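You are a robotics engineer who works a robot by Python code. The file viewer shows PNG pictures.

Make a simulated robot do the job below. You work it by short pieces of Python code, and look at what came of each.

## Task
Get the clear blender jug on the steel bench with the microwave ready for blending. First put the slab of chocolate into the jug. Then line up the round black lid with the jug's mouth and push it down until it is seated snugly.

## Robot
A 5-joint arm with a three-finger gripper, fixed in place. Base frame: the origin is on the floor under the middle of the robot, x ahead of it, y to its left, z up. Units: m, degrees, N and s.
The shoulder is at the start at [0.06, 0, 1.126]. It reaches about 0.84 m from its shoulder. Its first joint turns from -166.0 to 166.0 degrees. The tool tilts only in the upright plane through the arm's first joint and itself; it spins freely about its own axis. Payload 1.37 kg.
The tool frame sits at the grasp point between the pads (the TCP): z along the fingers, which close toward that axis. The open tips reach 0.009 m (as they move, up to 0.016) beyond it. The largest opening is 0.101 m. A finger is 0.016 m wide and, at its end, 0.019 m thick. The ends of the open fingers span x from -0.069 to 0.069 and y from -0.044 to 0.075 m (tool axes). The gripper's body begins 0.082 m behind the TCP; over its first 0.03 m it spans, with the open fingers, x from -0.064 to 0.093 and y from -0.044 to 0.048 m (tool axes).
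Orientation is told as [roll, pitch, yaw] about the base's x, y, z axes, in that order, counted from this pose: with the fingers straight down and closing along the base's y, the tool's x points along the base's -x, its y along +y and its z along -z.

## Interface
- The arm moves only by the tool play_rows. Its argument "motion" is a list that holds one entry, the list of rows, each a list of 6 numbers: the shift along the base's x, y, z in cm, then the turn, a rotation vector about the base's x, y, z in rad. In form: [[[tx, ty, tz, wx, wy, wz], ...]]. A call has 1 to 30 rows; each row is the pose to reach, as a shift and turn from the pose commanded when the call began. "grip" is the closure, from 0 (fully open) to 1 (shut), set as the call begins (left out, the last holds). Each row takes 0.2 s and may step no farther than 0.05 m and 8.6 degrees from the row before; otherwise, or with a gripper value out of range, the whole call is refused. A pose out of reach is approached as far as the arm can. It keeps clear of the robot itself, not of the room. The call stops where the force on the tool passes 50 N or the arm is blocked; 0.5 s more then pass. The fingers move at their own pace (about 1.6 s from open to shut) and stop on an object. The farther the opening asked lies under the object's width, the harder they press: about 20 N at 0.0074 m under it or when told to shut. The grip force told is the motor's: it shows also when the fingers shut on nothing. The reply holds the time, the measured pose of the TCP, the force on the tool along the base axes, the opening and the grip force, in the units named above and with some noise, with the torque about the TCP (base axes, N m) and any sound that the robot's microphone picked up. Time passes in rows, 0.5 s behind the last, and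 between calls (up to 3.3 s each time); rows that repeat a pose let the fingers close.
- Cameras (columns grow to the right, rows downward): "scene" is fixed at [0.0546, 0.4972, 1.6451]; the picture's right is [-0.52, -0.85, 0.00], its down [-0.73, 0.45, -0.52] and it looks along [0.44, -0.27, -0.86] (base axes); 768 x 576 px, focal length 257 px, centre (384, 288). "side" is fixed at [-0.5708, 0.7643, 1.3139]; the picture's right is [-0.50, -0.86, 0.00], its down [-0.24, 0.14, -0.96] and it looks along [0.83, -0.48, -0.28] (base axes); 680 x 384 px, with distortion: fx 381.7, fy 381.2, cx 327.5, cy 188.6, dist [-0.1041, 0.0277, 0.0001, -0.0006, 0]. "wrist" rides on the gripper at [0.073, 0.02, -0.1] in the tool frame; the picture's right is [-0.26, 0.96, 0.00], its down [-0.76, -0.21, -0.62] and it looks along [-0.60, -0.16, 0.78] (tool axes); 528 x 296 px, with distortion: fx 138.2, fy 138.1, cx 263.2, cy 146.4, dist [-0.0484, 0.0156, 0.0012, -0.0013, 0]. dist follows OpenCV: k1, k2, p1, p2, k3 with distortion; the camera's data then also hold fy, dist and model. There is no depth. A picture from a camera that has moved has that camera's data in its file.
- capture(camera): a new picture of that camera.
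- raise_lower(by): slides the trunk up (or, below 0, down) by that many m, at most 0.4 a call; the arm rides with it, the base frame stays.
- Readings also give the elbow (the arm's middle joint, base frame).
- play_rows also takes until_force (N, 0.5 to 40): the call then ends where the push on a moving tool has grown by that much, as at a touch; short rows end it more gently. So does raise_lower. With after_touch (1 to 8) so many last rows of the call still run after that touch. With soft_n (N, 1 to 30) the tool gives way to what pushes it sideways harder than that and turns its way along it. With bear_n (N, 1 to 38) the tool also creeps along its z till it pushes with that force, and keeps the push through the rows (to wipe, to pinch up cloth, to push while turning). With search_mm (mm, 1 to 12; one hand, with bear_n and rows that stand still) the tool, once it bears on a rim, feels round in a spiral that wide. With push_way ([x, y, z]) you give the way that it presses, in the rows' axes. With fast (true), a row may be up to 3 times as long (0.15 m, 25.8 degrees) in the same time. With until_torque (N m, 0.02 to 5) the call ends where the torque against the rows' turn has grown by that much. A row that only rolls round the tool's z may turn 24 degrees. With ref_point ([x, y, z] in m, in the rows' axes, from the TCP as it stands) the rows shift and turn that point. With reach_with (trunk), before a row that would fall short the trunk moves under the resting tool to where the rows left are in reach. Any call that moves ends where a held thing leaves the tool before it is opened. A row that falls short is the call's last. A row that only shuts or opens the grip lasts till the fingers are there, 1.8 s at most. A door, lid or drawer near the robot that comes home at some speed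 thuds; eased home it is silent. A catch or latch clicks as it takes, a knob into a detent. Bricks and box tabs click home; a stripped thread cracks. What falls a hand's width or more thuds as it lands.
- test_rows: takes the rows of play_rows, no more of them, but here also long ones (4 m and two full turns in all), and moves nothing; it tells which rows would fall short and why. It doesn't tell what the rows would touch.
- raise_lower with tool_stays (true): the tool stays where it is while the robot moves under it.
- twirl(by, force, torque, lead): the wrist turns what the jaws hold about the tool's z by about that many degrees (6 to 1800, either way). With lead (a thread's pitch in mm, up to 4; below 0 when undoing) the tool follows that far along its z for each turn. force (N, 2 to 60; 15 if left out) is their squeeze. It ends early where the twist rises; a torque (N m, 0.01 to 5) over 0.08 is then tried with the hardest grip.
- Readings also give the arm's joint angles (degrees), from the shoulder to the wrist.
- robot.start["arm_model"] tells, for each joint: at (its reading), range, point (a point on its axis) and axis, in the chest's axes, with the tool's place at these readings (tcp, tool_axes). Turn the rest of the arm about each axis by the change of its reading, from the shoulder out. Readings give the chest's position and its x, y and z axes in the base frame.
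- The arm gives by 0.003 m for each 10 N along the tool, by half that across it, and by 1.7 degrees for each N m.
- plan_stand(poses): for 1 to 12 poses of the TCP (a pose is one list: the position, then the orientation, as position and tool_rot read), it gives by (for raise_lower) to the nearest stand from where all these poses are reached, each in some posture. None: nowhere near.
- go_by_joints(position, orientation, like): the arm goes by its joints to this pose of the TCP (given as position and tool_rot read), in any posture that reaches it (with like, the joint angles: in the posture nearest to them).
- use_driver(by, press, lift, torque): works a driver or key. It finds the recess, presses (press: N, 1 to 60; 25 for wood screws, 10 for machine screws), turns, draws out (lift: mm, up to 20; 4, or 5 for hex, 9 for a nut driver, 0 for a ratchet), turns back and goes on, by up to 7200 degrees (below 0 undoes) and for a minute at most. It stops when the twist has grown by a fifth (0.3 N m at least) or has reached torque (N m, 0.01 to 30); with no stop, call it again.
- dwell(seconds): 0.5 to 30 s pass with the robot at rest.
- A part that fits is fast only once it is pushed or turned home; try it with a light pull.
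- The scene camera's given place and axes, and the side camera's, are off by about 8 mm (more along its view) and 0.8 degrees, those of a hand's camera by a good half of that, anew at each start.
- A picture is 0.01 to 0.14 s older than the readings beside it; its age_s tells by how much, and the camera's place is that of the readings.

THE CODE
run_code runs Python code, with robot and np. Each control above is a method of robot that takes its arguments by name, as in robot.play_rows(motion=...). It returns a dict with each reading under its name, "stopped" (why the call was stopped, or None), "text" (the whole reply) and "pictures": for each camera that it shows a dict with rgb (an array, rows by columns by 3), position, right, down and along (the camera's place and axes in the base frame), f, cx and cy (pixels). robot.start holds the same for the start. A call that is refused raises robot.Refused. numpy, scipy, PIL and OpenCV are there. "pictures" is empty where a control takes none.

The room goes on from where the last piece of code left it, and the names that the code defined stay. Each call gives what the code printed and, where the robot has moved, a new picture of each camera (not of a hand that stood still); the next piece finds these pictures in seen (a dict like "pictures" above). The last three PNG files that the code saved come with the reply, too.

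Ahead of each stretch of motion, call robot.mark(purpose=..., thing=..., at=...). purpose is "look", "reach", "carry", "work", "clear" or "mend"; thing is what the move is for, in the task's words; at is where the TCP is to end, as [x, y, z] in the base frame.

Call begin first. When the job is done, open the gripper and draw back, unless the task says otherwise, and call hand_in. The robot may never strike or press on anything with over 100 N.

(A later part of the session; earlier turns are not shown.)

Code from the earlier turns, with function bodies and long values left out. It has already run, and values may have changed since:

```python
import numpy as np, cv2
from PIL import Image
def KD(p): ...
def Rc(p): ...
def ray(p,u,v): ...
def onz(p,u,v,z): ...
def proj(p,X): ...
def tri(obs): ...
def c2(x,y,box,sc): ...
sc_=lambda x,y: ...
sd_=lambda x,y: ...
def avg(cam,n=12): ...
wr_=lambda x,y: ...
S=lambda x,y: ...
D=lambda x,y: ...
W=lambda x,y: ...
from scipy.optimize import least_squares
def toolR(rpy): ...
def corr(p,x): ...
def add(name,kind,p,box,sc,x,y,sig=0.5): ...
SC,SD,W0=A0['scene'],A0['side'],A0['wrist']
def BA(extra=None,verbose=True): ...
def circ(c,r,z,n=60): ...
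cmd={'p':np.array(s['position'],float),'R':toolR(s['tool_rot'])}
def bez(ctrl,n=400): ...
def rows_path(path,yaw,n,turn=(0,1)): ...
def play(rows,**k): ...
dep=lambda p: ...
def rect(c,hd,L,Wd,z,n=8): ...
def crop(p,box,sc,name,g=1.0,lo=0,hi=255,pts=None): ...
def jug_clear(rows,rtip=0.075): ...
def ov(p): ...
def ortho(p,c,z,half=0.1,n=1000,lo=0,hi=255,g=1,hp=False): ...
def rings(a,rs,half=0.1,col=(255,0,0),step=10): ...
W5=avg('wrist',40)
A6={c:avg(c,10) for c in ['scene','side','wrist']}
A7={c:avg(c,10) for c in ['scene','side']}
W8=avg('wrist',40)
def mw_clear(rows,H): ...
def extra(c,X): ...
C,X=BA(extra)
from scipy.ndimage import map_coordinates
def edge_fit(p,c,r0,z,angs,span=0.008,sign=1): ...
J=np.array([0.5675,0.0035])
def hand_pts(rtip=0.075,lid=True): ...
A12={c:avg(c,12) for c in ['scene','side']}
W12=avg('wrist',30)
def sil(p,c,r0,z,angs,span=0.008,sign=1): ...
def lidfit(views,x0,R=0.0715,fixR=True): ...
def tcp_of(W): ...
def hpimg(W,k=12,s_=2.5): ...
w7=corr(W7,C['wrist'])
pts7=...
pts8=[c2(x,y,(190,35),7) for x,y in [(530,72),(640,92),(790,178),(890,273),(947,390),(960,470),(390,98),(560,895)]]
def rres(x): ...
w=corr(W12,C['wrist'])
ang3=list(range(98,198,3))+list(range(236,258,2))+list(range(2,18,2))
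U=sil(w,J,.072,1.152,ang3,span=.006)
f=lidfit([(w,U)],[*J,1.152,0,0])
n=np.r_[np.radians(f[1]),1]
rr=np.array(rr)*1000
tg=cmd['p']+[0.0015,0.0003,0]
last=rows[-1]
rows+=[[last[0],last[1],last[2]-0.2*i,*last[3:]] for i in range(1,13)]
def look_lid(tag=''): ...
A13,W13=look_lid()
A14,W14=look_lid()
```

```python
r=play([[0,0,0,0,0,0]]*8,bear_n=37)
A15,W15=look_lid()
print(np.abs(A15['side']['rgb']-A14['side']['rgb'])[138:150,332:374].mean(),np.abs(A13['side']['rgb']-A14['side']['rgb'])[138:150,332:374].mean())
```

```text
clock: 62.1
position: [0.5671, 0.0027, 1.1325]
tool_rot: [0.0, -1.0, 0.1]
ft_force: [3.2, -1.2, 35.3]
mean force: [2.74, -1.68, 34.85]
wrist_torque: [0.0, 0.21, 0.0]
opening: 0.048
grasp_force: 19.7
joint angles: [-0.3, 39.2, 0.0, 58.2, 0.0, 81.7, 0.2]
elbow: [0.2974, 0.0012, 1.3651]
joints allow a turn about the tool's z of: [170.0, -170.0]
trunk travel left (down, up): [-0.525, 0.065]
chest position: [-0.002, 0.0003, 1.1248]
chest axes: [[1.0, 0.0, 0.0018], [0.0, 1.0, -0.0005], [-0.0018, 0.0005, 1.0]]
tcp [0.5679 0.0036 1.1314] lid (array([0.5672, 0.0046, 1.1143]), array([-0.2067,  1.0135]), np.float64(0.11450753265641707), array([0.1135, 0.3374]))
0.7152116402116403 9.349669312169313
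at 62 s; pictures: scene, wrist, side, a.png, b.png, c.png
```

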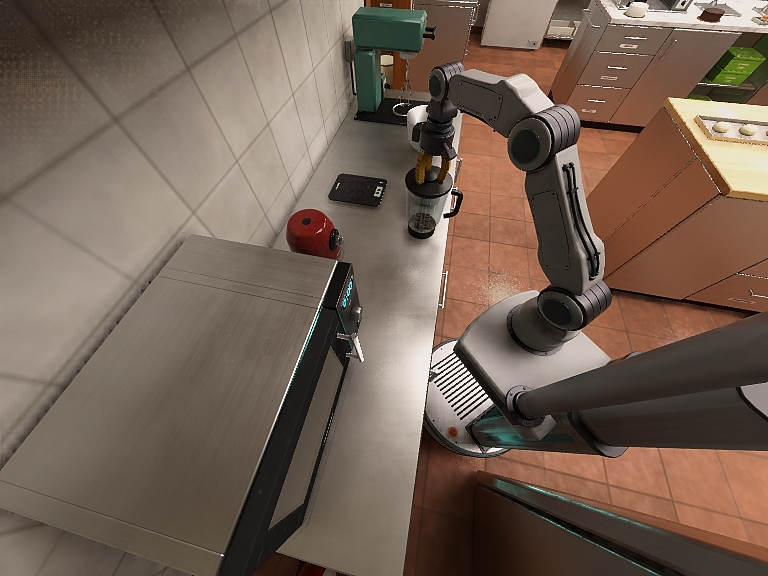

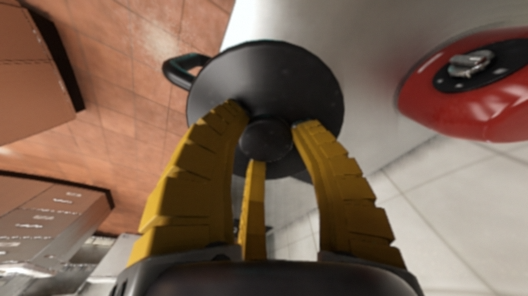

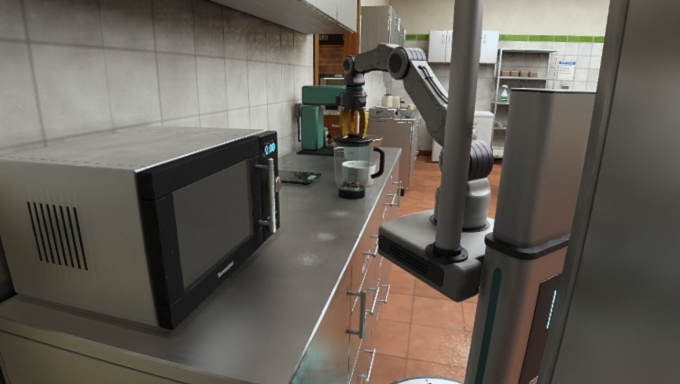

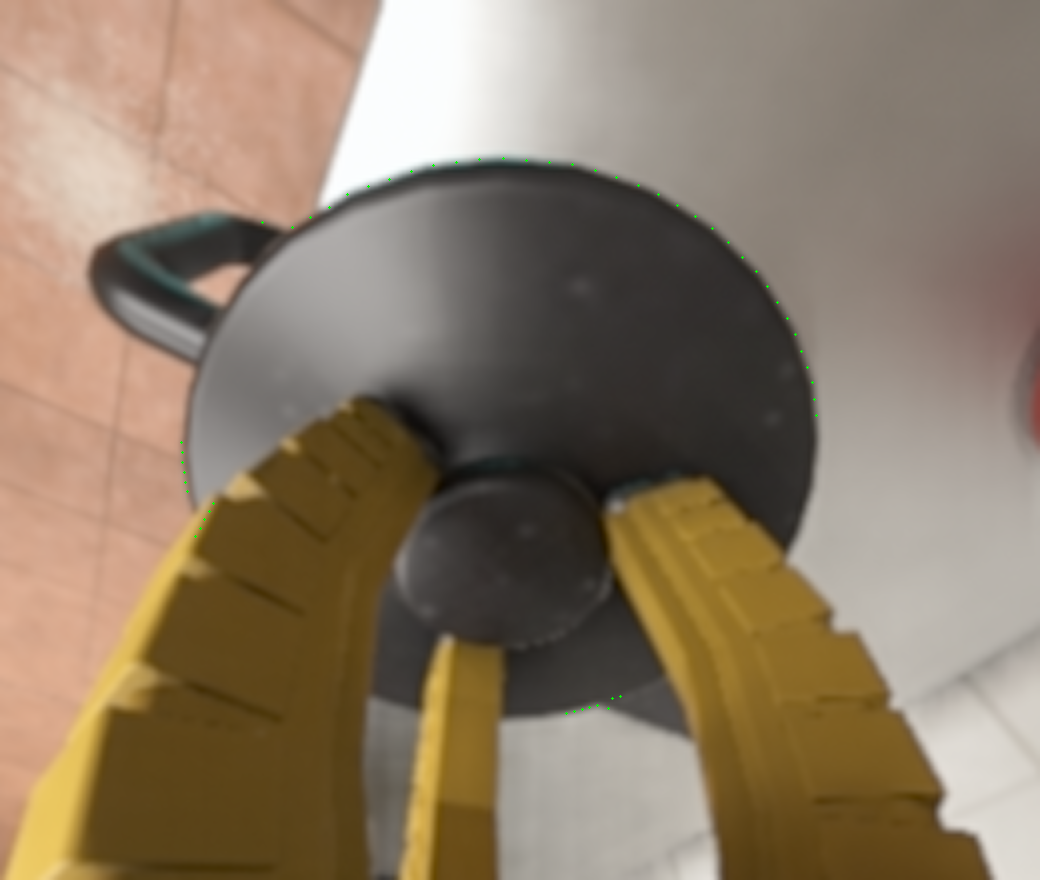

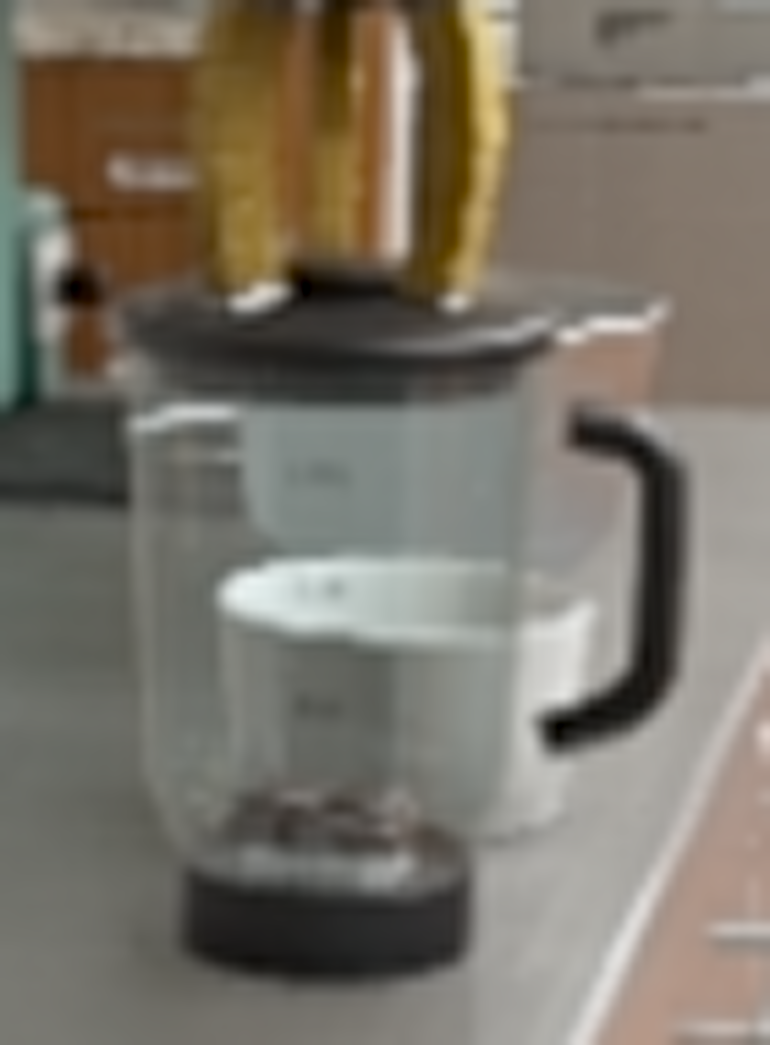

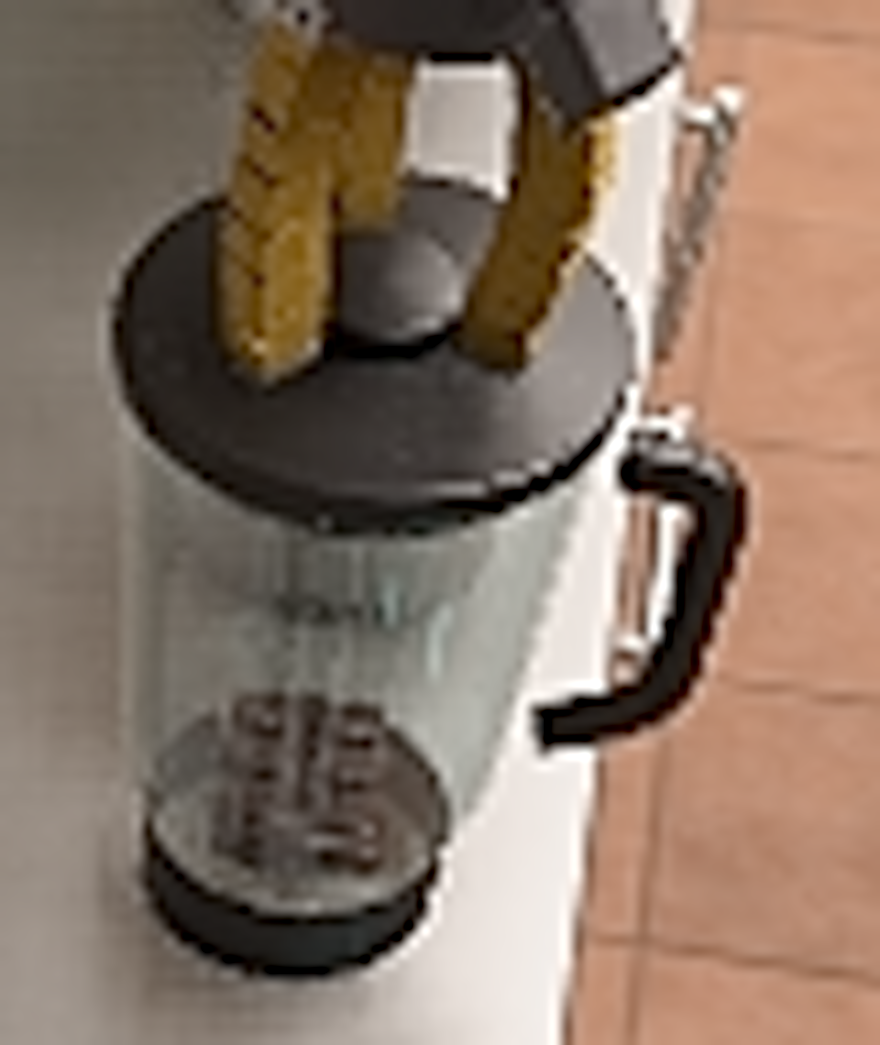

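```python
robot.mark(purpose='work',thing='round black lid',at=[0.569,0.004,1.135])
r=play([[0,0,z,0,0,0] for z in (0.25,0.6,0.9,1.1,1.1,1.1)])
```

```text
clock: 63.4
position: [0.5672, 0.0027, 1.1332]
tool_rot: [-0.1, -0.6, 0.1]
ft_force: [0.7, -2.5, 15.8]
mean force: [0.54, -1.67, 14.46]
wrist_torque: [-0.12, 0.06, -0.01]
opening: 0.0455
grasp_force: 20.1
joint angles: [-0.3, 39.3, 0.0, 57.6, 0.0, 82.6, 0.3]
elbow: [0.303, 0.0035, 1.368]
joints allow a turn about the tool's z of: [170.0, -170.0]
trunk travel left (down, up): [-0.525, 0.065]
chest position: [-0.0001, 0.0013, 1.1261]
chest axes: [[1.0, 0.0, 0.0007], [0.0, 1.0, -0.0005], [-0.0007, 0.0005, 1.0]]
at 63 s; pictures: scene, wrist, side
```

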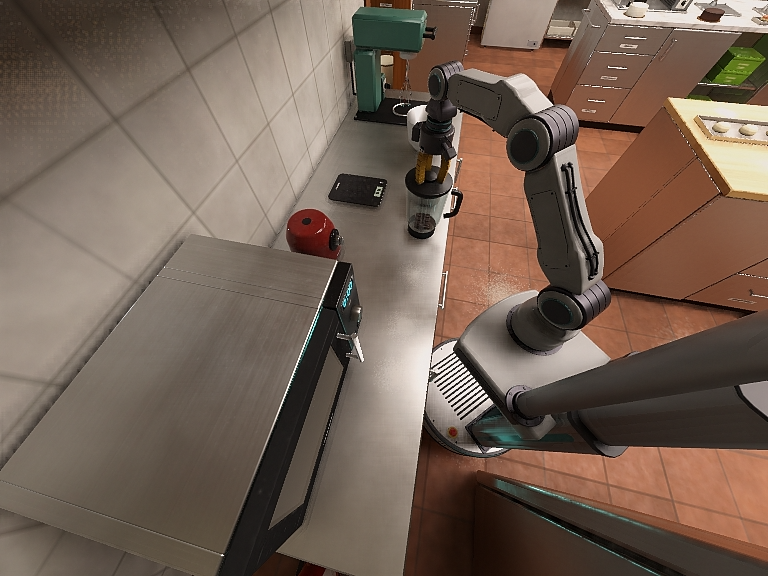

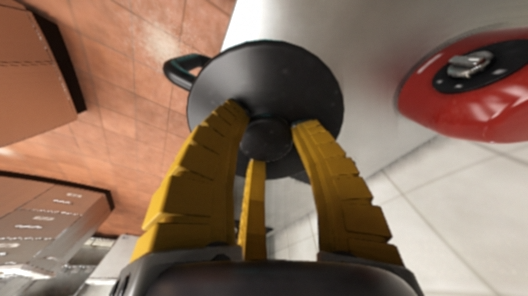

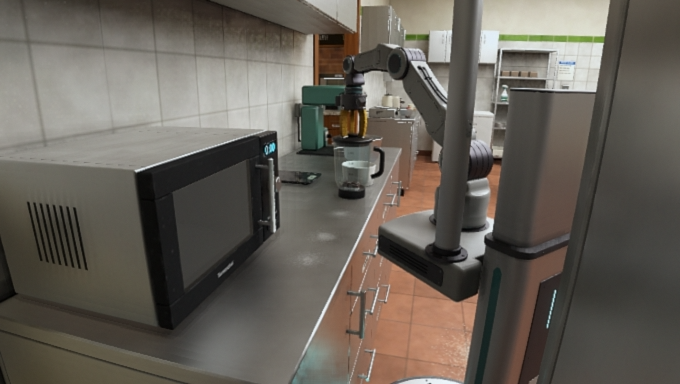

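```python
r=play([[0,0,z,0,0,0] for z in (0.3,0.6,0.85,1.05,1.05,1.05,1.05)])
A16,W16=look_lid()
print(np.abs(A16['side']['rgb']-A15['side']['rgb'])[138:150,332:374].mean(),np.abs(A16['side']['rgb']-A15['side']['rgb'])[185:200,335:370].mean())
```

```text
clock: 64.9
position: [0.5682, 0.0048, 1.1366]
tool_rot: [0.0, 0.0, 0.2]
ft_force: [0.5, 0.5, -0.9]
mean force: [-0.17, -0.07, -0.5]
wrist_torque: [0.02, -0.01, 0.0]
opening: 0.043
grasp_force: 22.0
joint angles: [-0.4, 39.6, 0.0, 56.6, 0.0, 83.8, 0.2]
elbow: [0.3022, 0.004, 1.3647]
joints allow a turn about the tool's z of: [170.0, -170.0]
trunk travel left (down, up): [-0.525, 0.065]
chest position: [0.0012, 0.0013, 1.1258]
chest axes: [[1.0, 0.0001, -0.0003], [-0.0001, 1.0, -0.0007], [0.0003, 0.0007, 1.0]]
tcp [0.5685 0.0045 1.1344] lid (array([0.5676, 0.0056, 1.1158]), array([0.2252, 0.311 ]), np.float64(0.11878101274215885), array([0.1191, 0.3086]))
6.422486772486772 0.5169523809523809
at 65 s; pictures: scene, wrist, side, a.png, b.png, c.png
```

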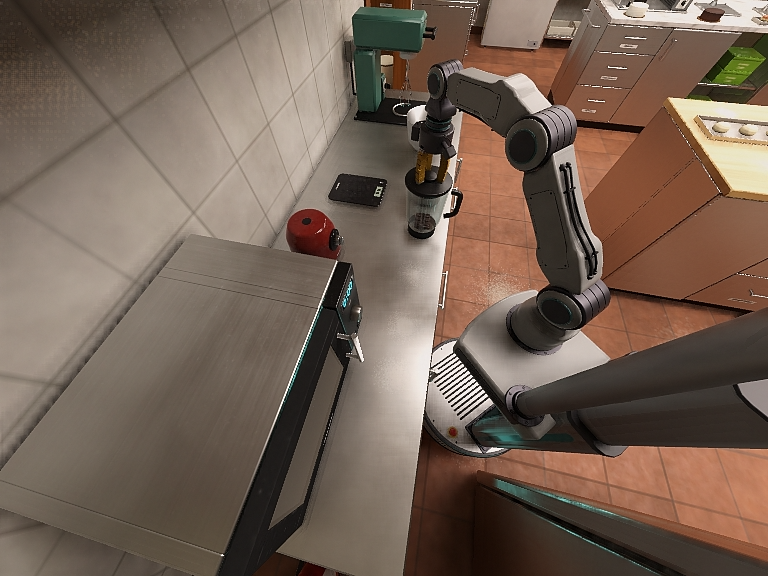

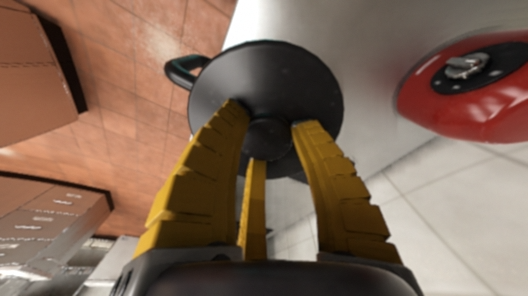

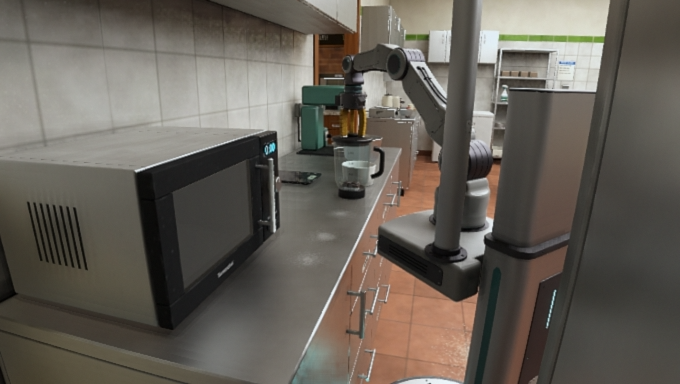

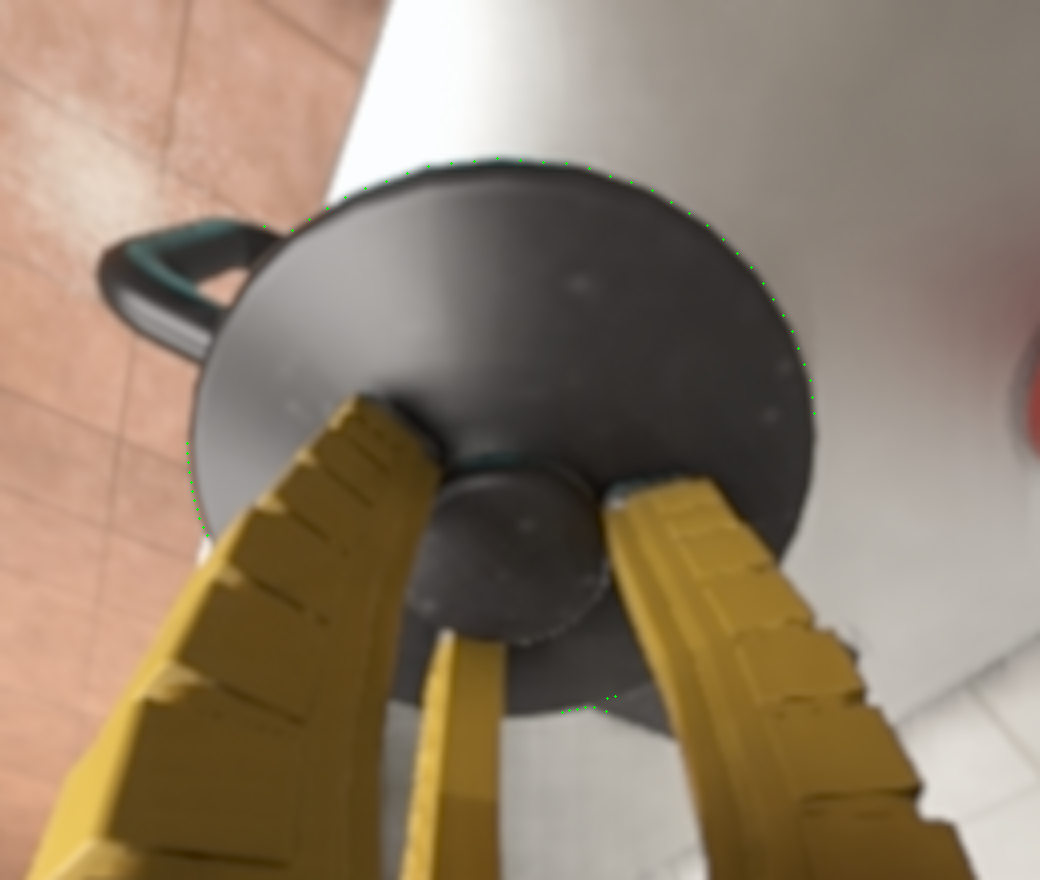

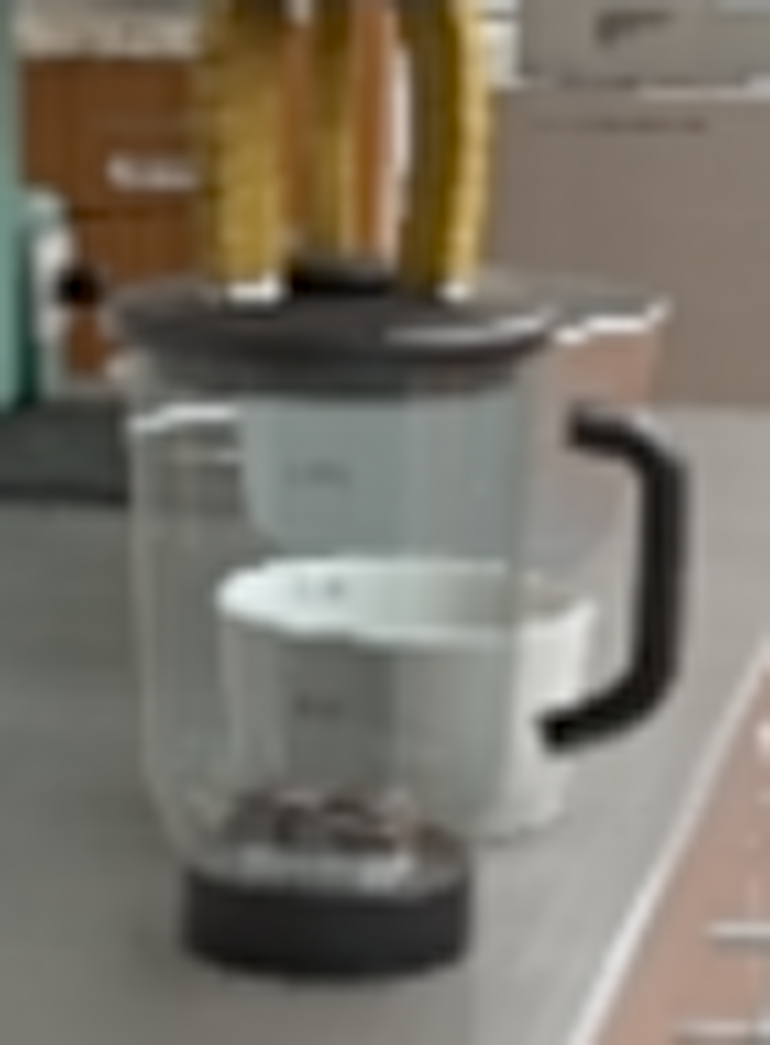

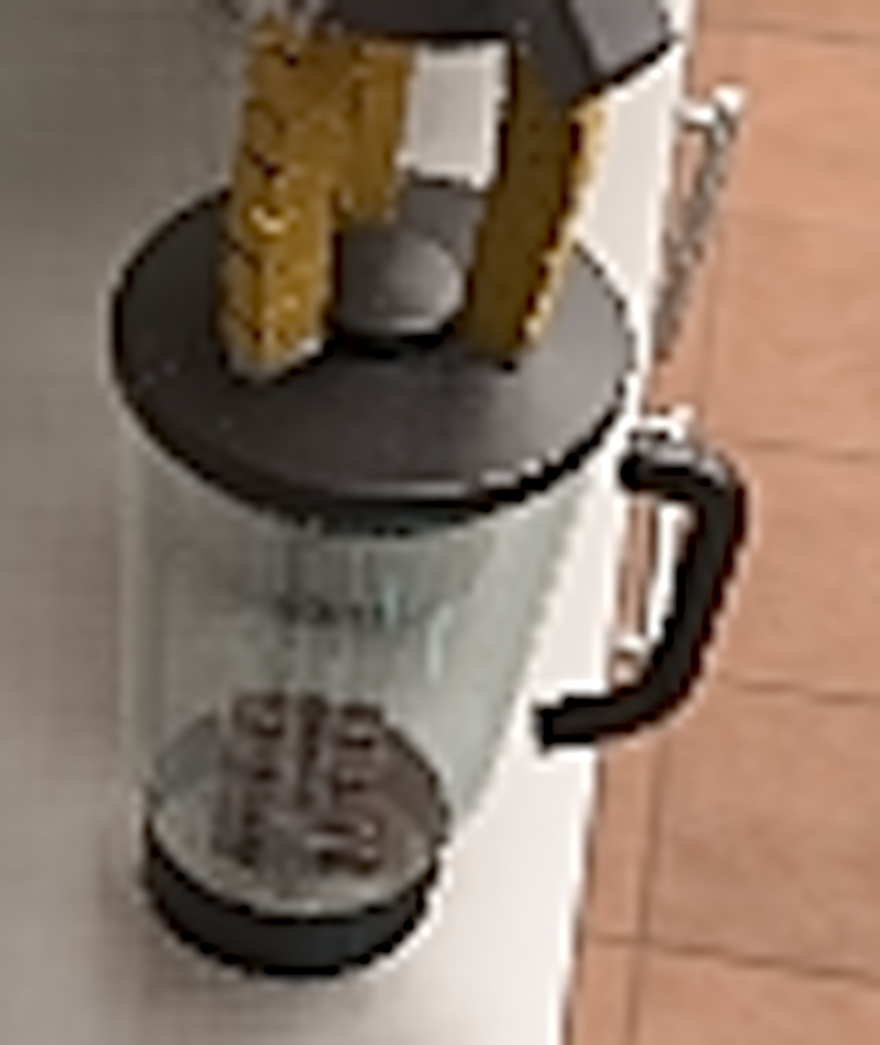

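```python
sd=corr(SD,C['side']); sc=corr(SC,C['scene'])
Lc=np.array([0.0226,0.5655])
def zprof(p,c,r_,az,zs):
    g=np.asarray(p['rgb'],float); out=[]
    for a in np.radians(az):
        uv=proj(p,np.c_[np.full(len(zs),c[0]+r_*np.cos(a)),np.full(len(zs),c[1]+r_*np.sin(a)),zs])
        out.append([map_coordinates(g[...,k],[uv[:,1],uv[:,0]],order=3) for k in range(3)])
    return np.mean(out,0)
def unroll(p,c,r_,az,z0,z1,name=None,g=.6,hi=255):
    AZ,Z=np.meshgrid(np.radians(np.linspace(az[0],az[1],900)),np.linspace(z1,z0,int((z1-z0)*1000*8)+1))
    uv=proj(p,np.c_[c[0]+r_*np.cos(AZ.ravel()),c[1]+r_*np.sin(AZ.ravel()),Z.ravel()]).reshape(*AZ.shape,2).astype(np.float32)
    a=cv2.remap(np.asarray(p['rgb'],np.float32),uv[...,0],uv[...,1],cv2.INTER_CUBIC)
    a=(np.clip(a/hi,0,1)**g*255).astype(np.uint8).copy()
    for k,z in enumerate(np.arange(z1,z0-1e-6,-.005)):
        y=int(round((z1-z)*8000)); a[min(y,len(a)-1),::12]=(255,0,0); cv2.putText(a,'%.3f'%z,(2,y+4),0,.4,(255,255,0))
    return a
Jc=np.array([0.5678,0.004])
Image.fromarray(unroll(sd,Lc,.072,(90,240),.89,.94,g=.5,hi=110)).save('a.png')
ims=[unroll(corr(A['side'],C['side']),Jc,r_,(70,220),1.085,1.125) for A,r_ in [(A6,.069),(A7,.069),(A15,.072),(A16,.072)]]
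Image.fromarray(np.vstack(ims)).save('b.png')
ims=[unroll(corr(A12['side'],C['side']),[.5665,.004],.072,(70,220),1.12,1.16)]+[unroll(corr(A['scene'],C['scene']),Jc,r_,(60,210),1.085,1.125) for A,r_ in [(A7,.069),(A15,.072),(A16,.072)]]
Image.fromarray(np.vstack(ims)).save('c.png')
```

```text
at 65 s; pictures: a.png, b.png, c.png
```

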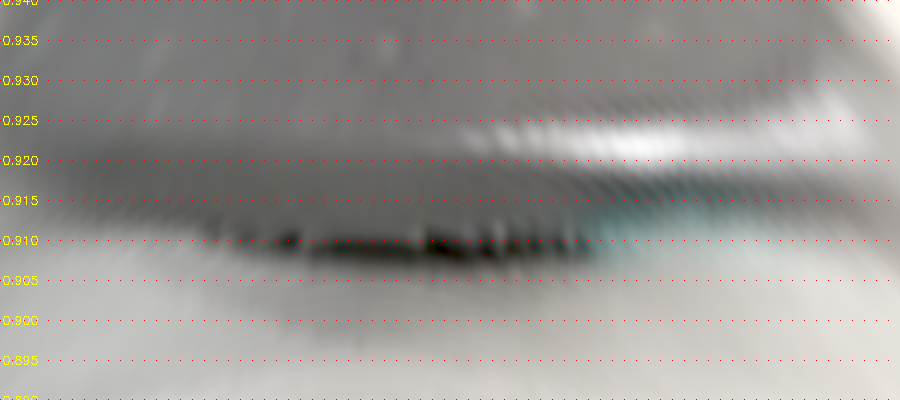

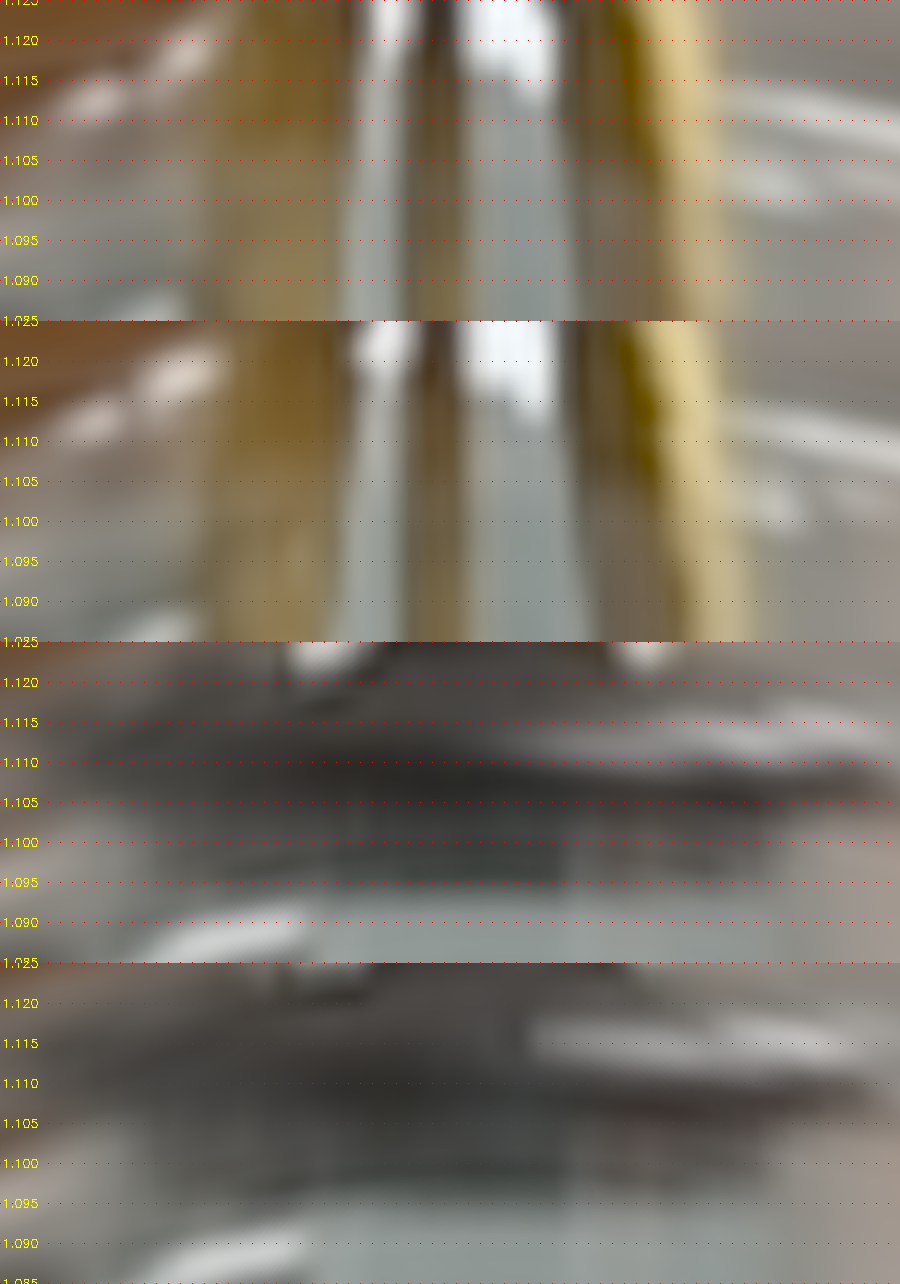

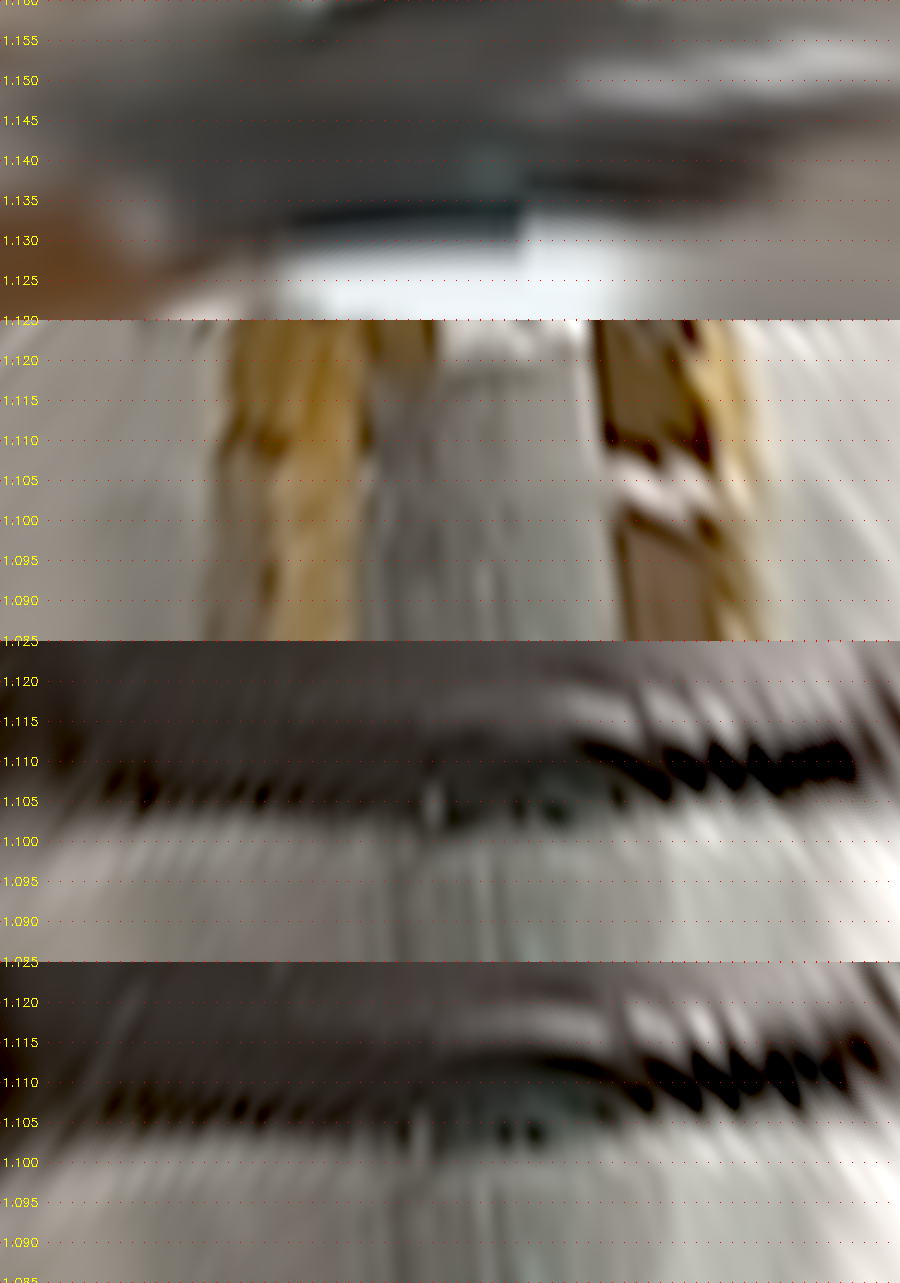

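```python
r=play([[0,0,z,0,0,0] for z in (0.1,0.2,0.2,0.2,0.2,0.2)])
A17,W17=look_lid()
print(np.abs(A17['side']['rgb']-A16['side']['rgb'])[138:150,332:374].mean(),np.abs(A17['side']['rgb']-A16['side']['rgb'])[185:200,335:370].mean())
ims=[unroll(corr(A['side'],C['side']),Jc,.072,(70,220),1.085,1.125) for A in (A15,A16,A17)]
Image.fromarray(np.vstack(ims)).save('a.png')
```

```text
clock: 66.2
position: [0.5679, 0.0052, 1.1384]
tool_rot: [0.0, 0.0, 0.1]
ft_force: [-0.4, 0.1, -1.2]
mean force: [-0.02, -0.11, -0.87]
wrist_torque: [-0.04, -0.03, 0.0]
opening: 0.043
grasp_force: 21.5
joint angles: [-0.5, 39.6, 0.0, 56.1, 0.0, 84.2, 0.3]
elbow: [0.3022, 0.004, 1.3647]
joints allow a turn about the tool's z of: [170.0, -170.0]
trunk travel left (down, up): [-0.525, 0.065]
chest position: [0.0012, 0.0013, 1.1258]
chest axes: [[1.0, 0.0, -0.0003], [0.0, 1.0, -0.0007], [0.0003, 0.0007, 1.0]]
tcp [0.5673 0.0036 1.1362] lid (array([0.5663, 0.0048, 1.1176]), array([0.2277, 0.5166]), np.float64(0.12737539351813248), array([0.1154, 0.2992]))
5.841402116402117 0.35441269841269835
at 66 s; pictures: scene, wrist, side, b.png, c.png, a.png
```

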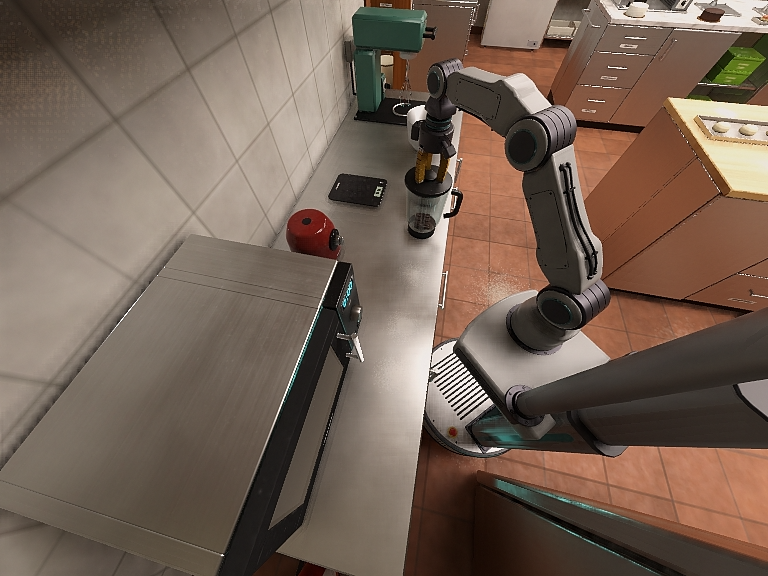

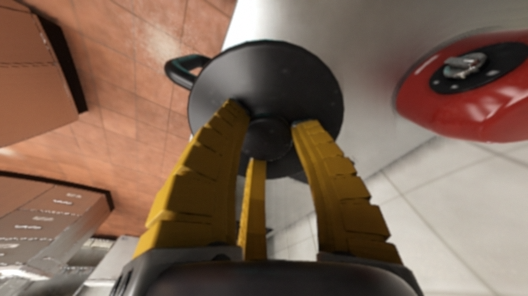

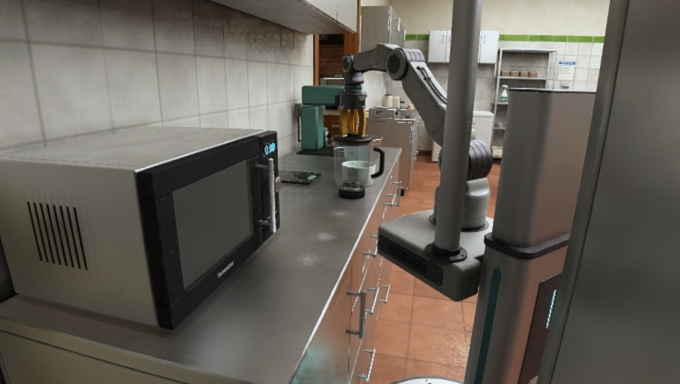

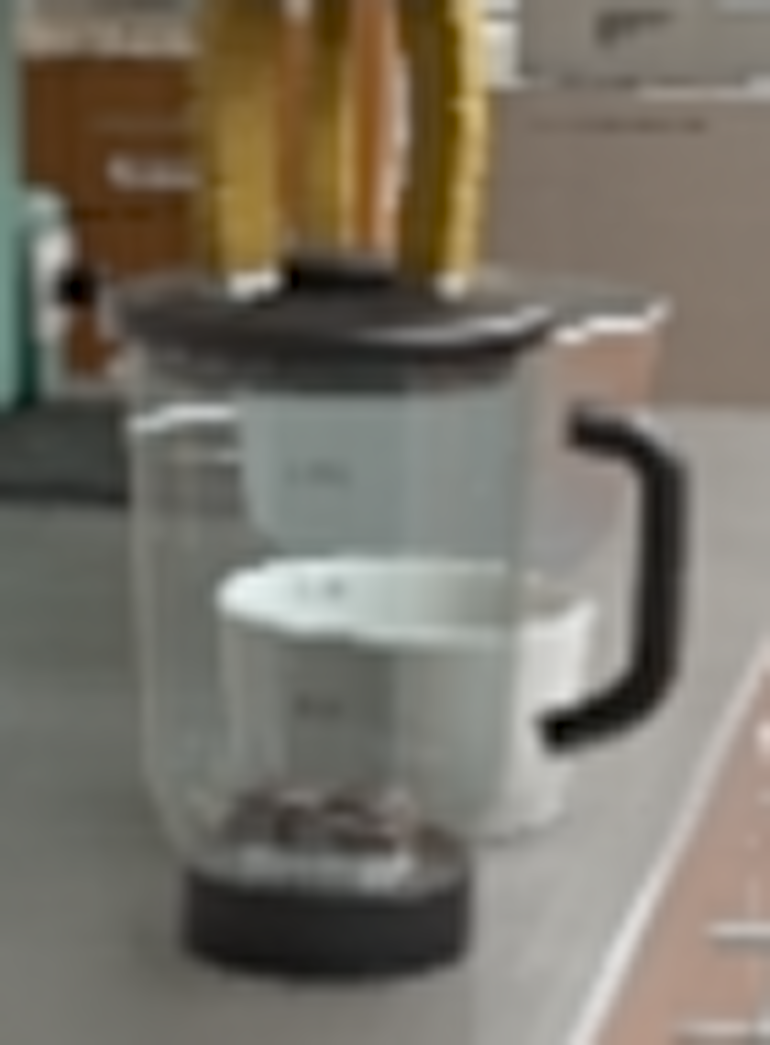

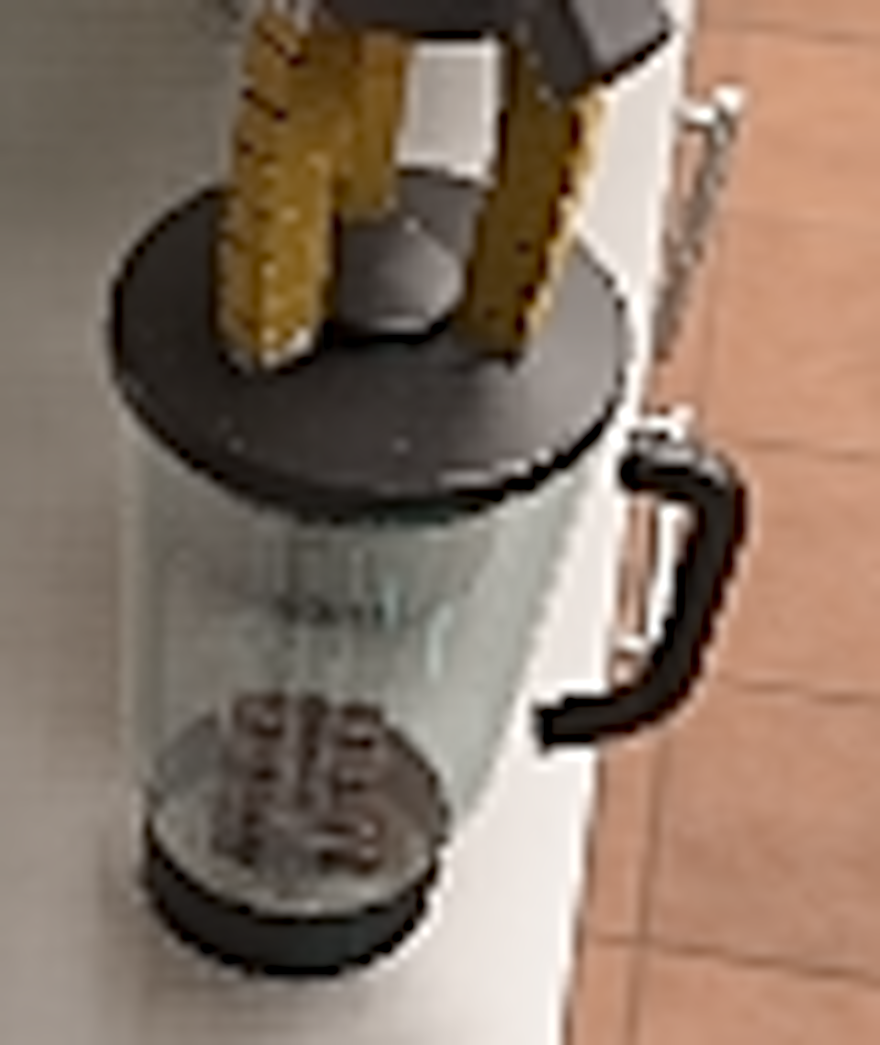

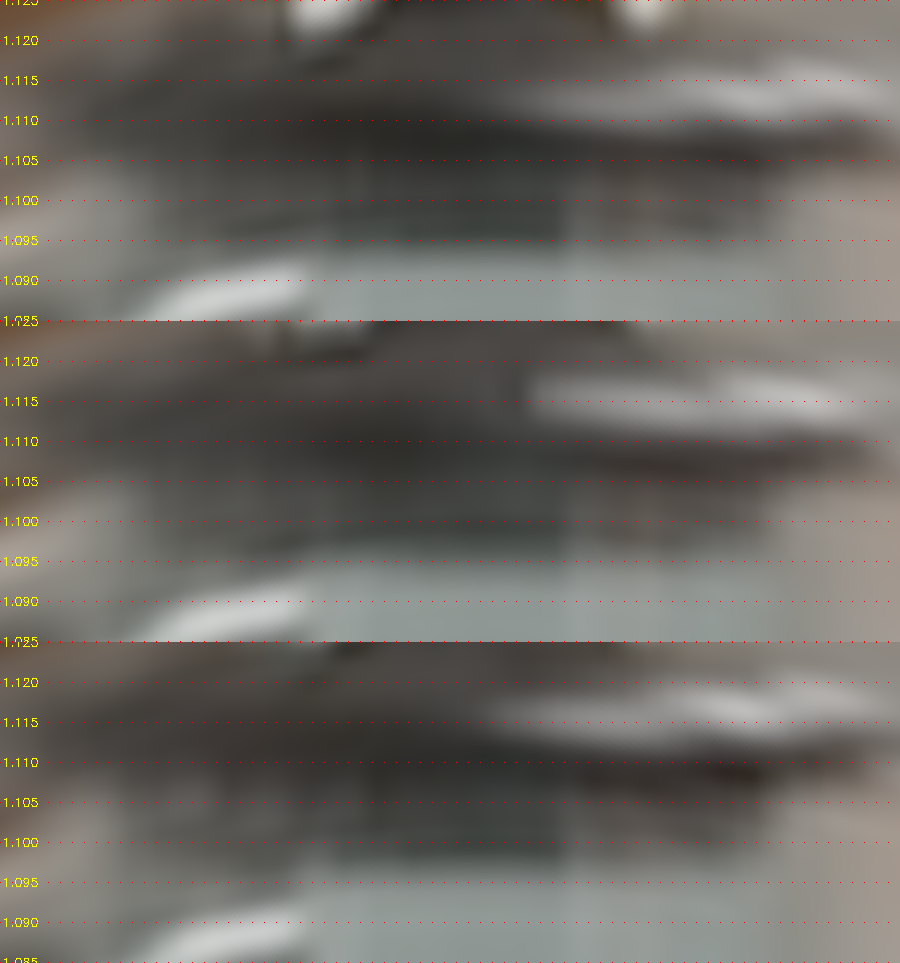

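```python
w8=corr(W8,C['wrist'])
o8=least_squares(lambda x:np.array([np.linalg.norm(onz(w8,*uv,1.1034)[:2]-x)-.0693 for uv in pts8[:-1]])*1000,J,x_scale=.001); print('rim in W8',o8.x,o8.fun.round(1))
o7=least_squares(lambda x:np.array([np.linalg.norm(onz(w7,*uv,x[2])[:2]-x[:2])-x[3] for uv in pts7])*1000,[*J,1.1034,.0693],x_scale=.001); print('rim in W7',o7.x,o7.fun.round(1))
hc=np.array([0.492,-0.078]); zh=1.072
def hort(Wx): return ortho(corr(Wx,C['wrist']),hc,zh,half=0.04,n=400)
ref=hort(W8); ims=[ref]
for nm,Wx in [('W5',W5),('W13',W13),('W15',W15),('W16',W16),('W17',W17)]:
    a=hort(Wx); ims.append(a)
    def dk(a): 
        a=a.astype(np.float32); return cv2.GaussianBlur(a[...,0]-a[...,2],(0,0),3)
    T=dk(ref)[150:300,150:330]; m=cv2.matchTemplate(dk(a),T,cv2.TM_CCOEFF_NORMED); y,x=np.unravel_index(m.argmax(),m.shape)
    print(nm,'handle shift mm x,y',-(y-150)*.2,-(x-150)*.2,m.max())
Image.fromarray(np.vstack([np.hstack(ims[:3]),np.hstack(ims[3:])])).save('a.png')
# side camera: lateral centres
def lat(p,z,rng):
    v=np.array([0.5,0.866]); t=np.linspace(*rng,201); uv=proj(p,np.c_[Jc[0]+t*v[0],Jc[1]+t*v[1],np.full(len(t),z)])
    return t,uv
ims=[]
for A in (A15,A17):
    p=corr(A['side'],C['side']); v=np.array([0.555,0.832]); t,Z=np.meshgrid(np.linspace(.1,-.1,1001),np.linspace(1.135,1.05,426))
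    uv=proj(p,np.c_[Jc[0]+t.ravel()*v[0],Jc[1]+t.ravel()*v[1],Z.ravel()]).reshape(*t.shape,2).astype(np.float32)
    a=cv2.remap(p['rgb'].astype(np.float32),uv[...,0],uv[...,1],cv2.INTER_CUBIC); a=np.clip((a-20)*1.5,0,255).astype(np.uint8).copy()
    for k in (-72,-60,0,60,72): a[::6,500+k*5]=(255,0,0)
    ims.append(a)
Image.fromarray(np.vstack(ims)).save('b.png')
```

```text
rim in W8 [0.5682 0.004 ] [ 0.7  0.3 -1.  -0.2  0.2  0.3 -0.2]
rim in W7 [0.4982 0.0229 1.1342 0.    ] [-0. -0. -0. -0. -0. -0. -0. -0. -0. -0. -0. -0. -0. -0.]
W5 handle shift mm x,y 1.0 1.0 0.99866384
W13 handle shift mm x,y 0.6000000000000001 0.6000000000000001 0.9660503
W15 handle shift mm x,y -0.4 0.8 0.95370746
W16 handle shift mm x,y -0.2 0.6000000000000001 0.9576399
W17 handle shift mm x,y -1.6 -1.2000000000000002 0.9586944
at 66 s; pictures: a.png, b.png
```

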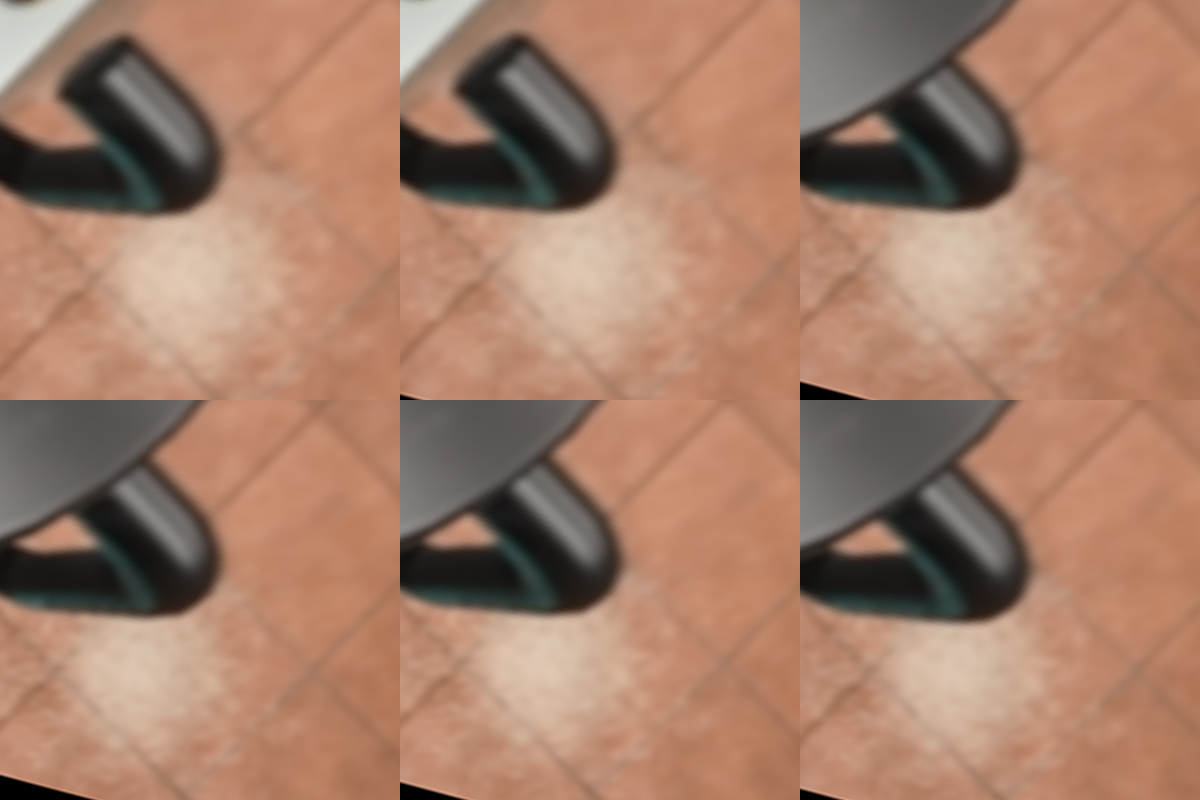

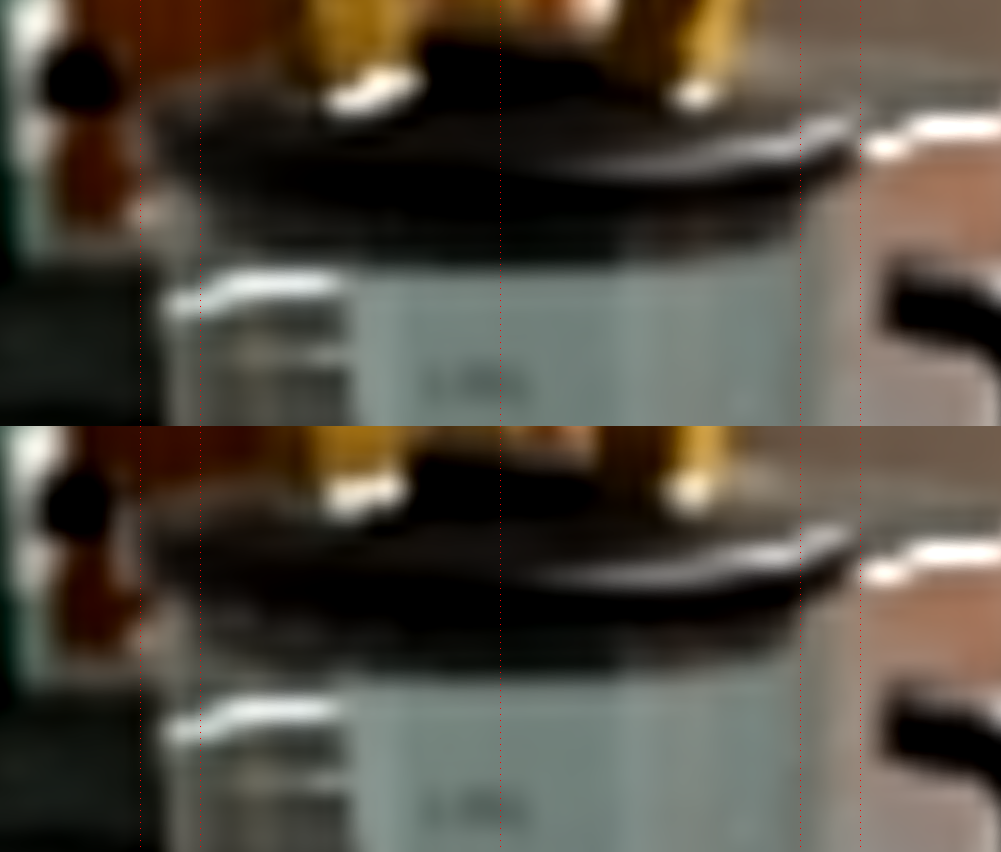

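```python
robot.mark(purpose='mend',thing='round black lid',at=[0.568,0.004,1.131])
zs=[0.35,0.75,0.95,0.85,0.5,0.1,-0.3,-0.7,-1.1,-1.5,-1.85,-2.2,-2.5,-2.75,-2.75,-2.75,-2.75,-2.75]
rows=[[0,-0.12*min(1,(i+1)/4),z,0,0,0] for i,z in enumerate(zs)]
r=play(rows)
A18,W18=look_lid()
print(np.abs(A18['side']['rgb']-A15['side']['rgb'])[138:150,332:374].mean(),np.abs(A18['side']['rgb']-A15['side']['rgb'])[185:200,335:370].mean())
```

```text
clock: 69.9
position: [0.5668, 0.0022, 1.1315]
tool_rot: [-0.1, -1.2, 0.1]
ft_force: [2.4, 1.2, 45.6]
mean force: [2.13, 1.19, 45.46]
wrist_torque: [0.08, 0.35, -0.03]
opening: 0.0466
grasp_force: 19.6
joint angles: [-0.2, 39.3, 0.0, 58.2, 0.0, 81.5, 0.1]
elbow: [0.2994, 0.0022, 1.3651]
joints allow a turn about the tool's z of: [170.0, -170.0]
trunk travel left (down, up): [-0.525, 0.065]
chest position: [-0.0034, 0.001, 1.1254]
chest axes: [[1.0, 0.0, 0.0027], [0.0, 1.0, -0.0009], [-0.0027, 0.0009, 1.0]]
tcp [0.5675 0.0046 1.1316] lid (array([0.5668, 0.0056, 1.1148]), array([-0.1647,  0.5347]), np.float64(0.1421713209283147), array([0.1156, 0.3358]))
1.025462962962963 0.35809523809523824
at 70 s; pictures: scene, wrist, side, a.png, b.png, c.png
```

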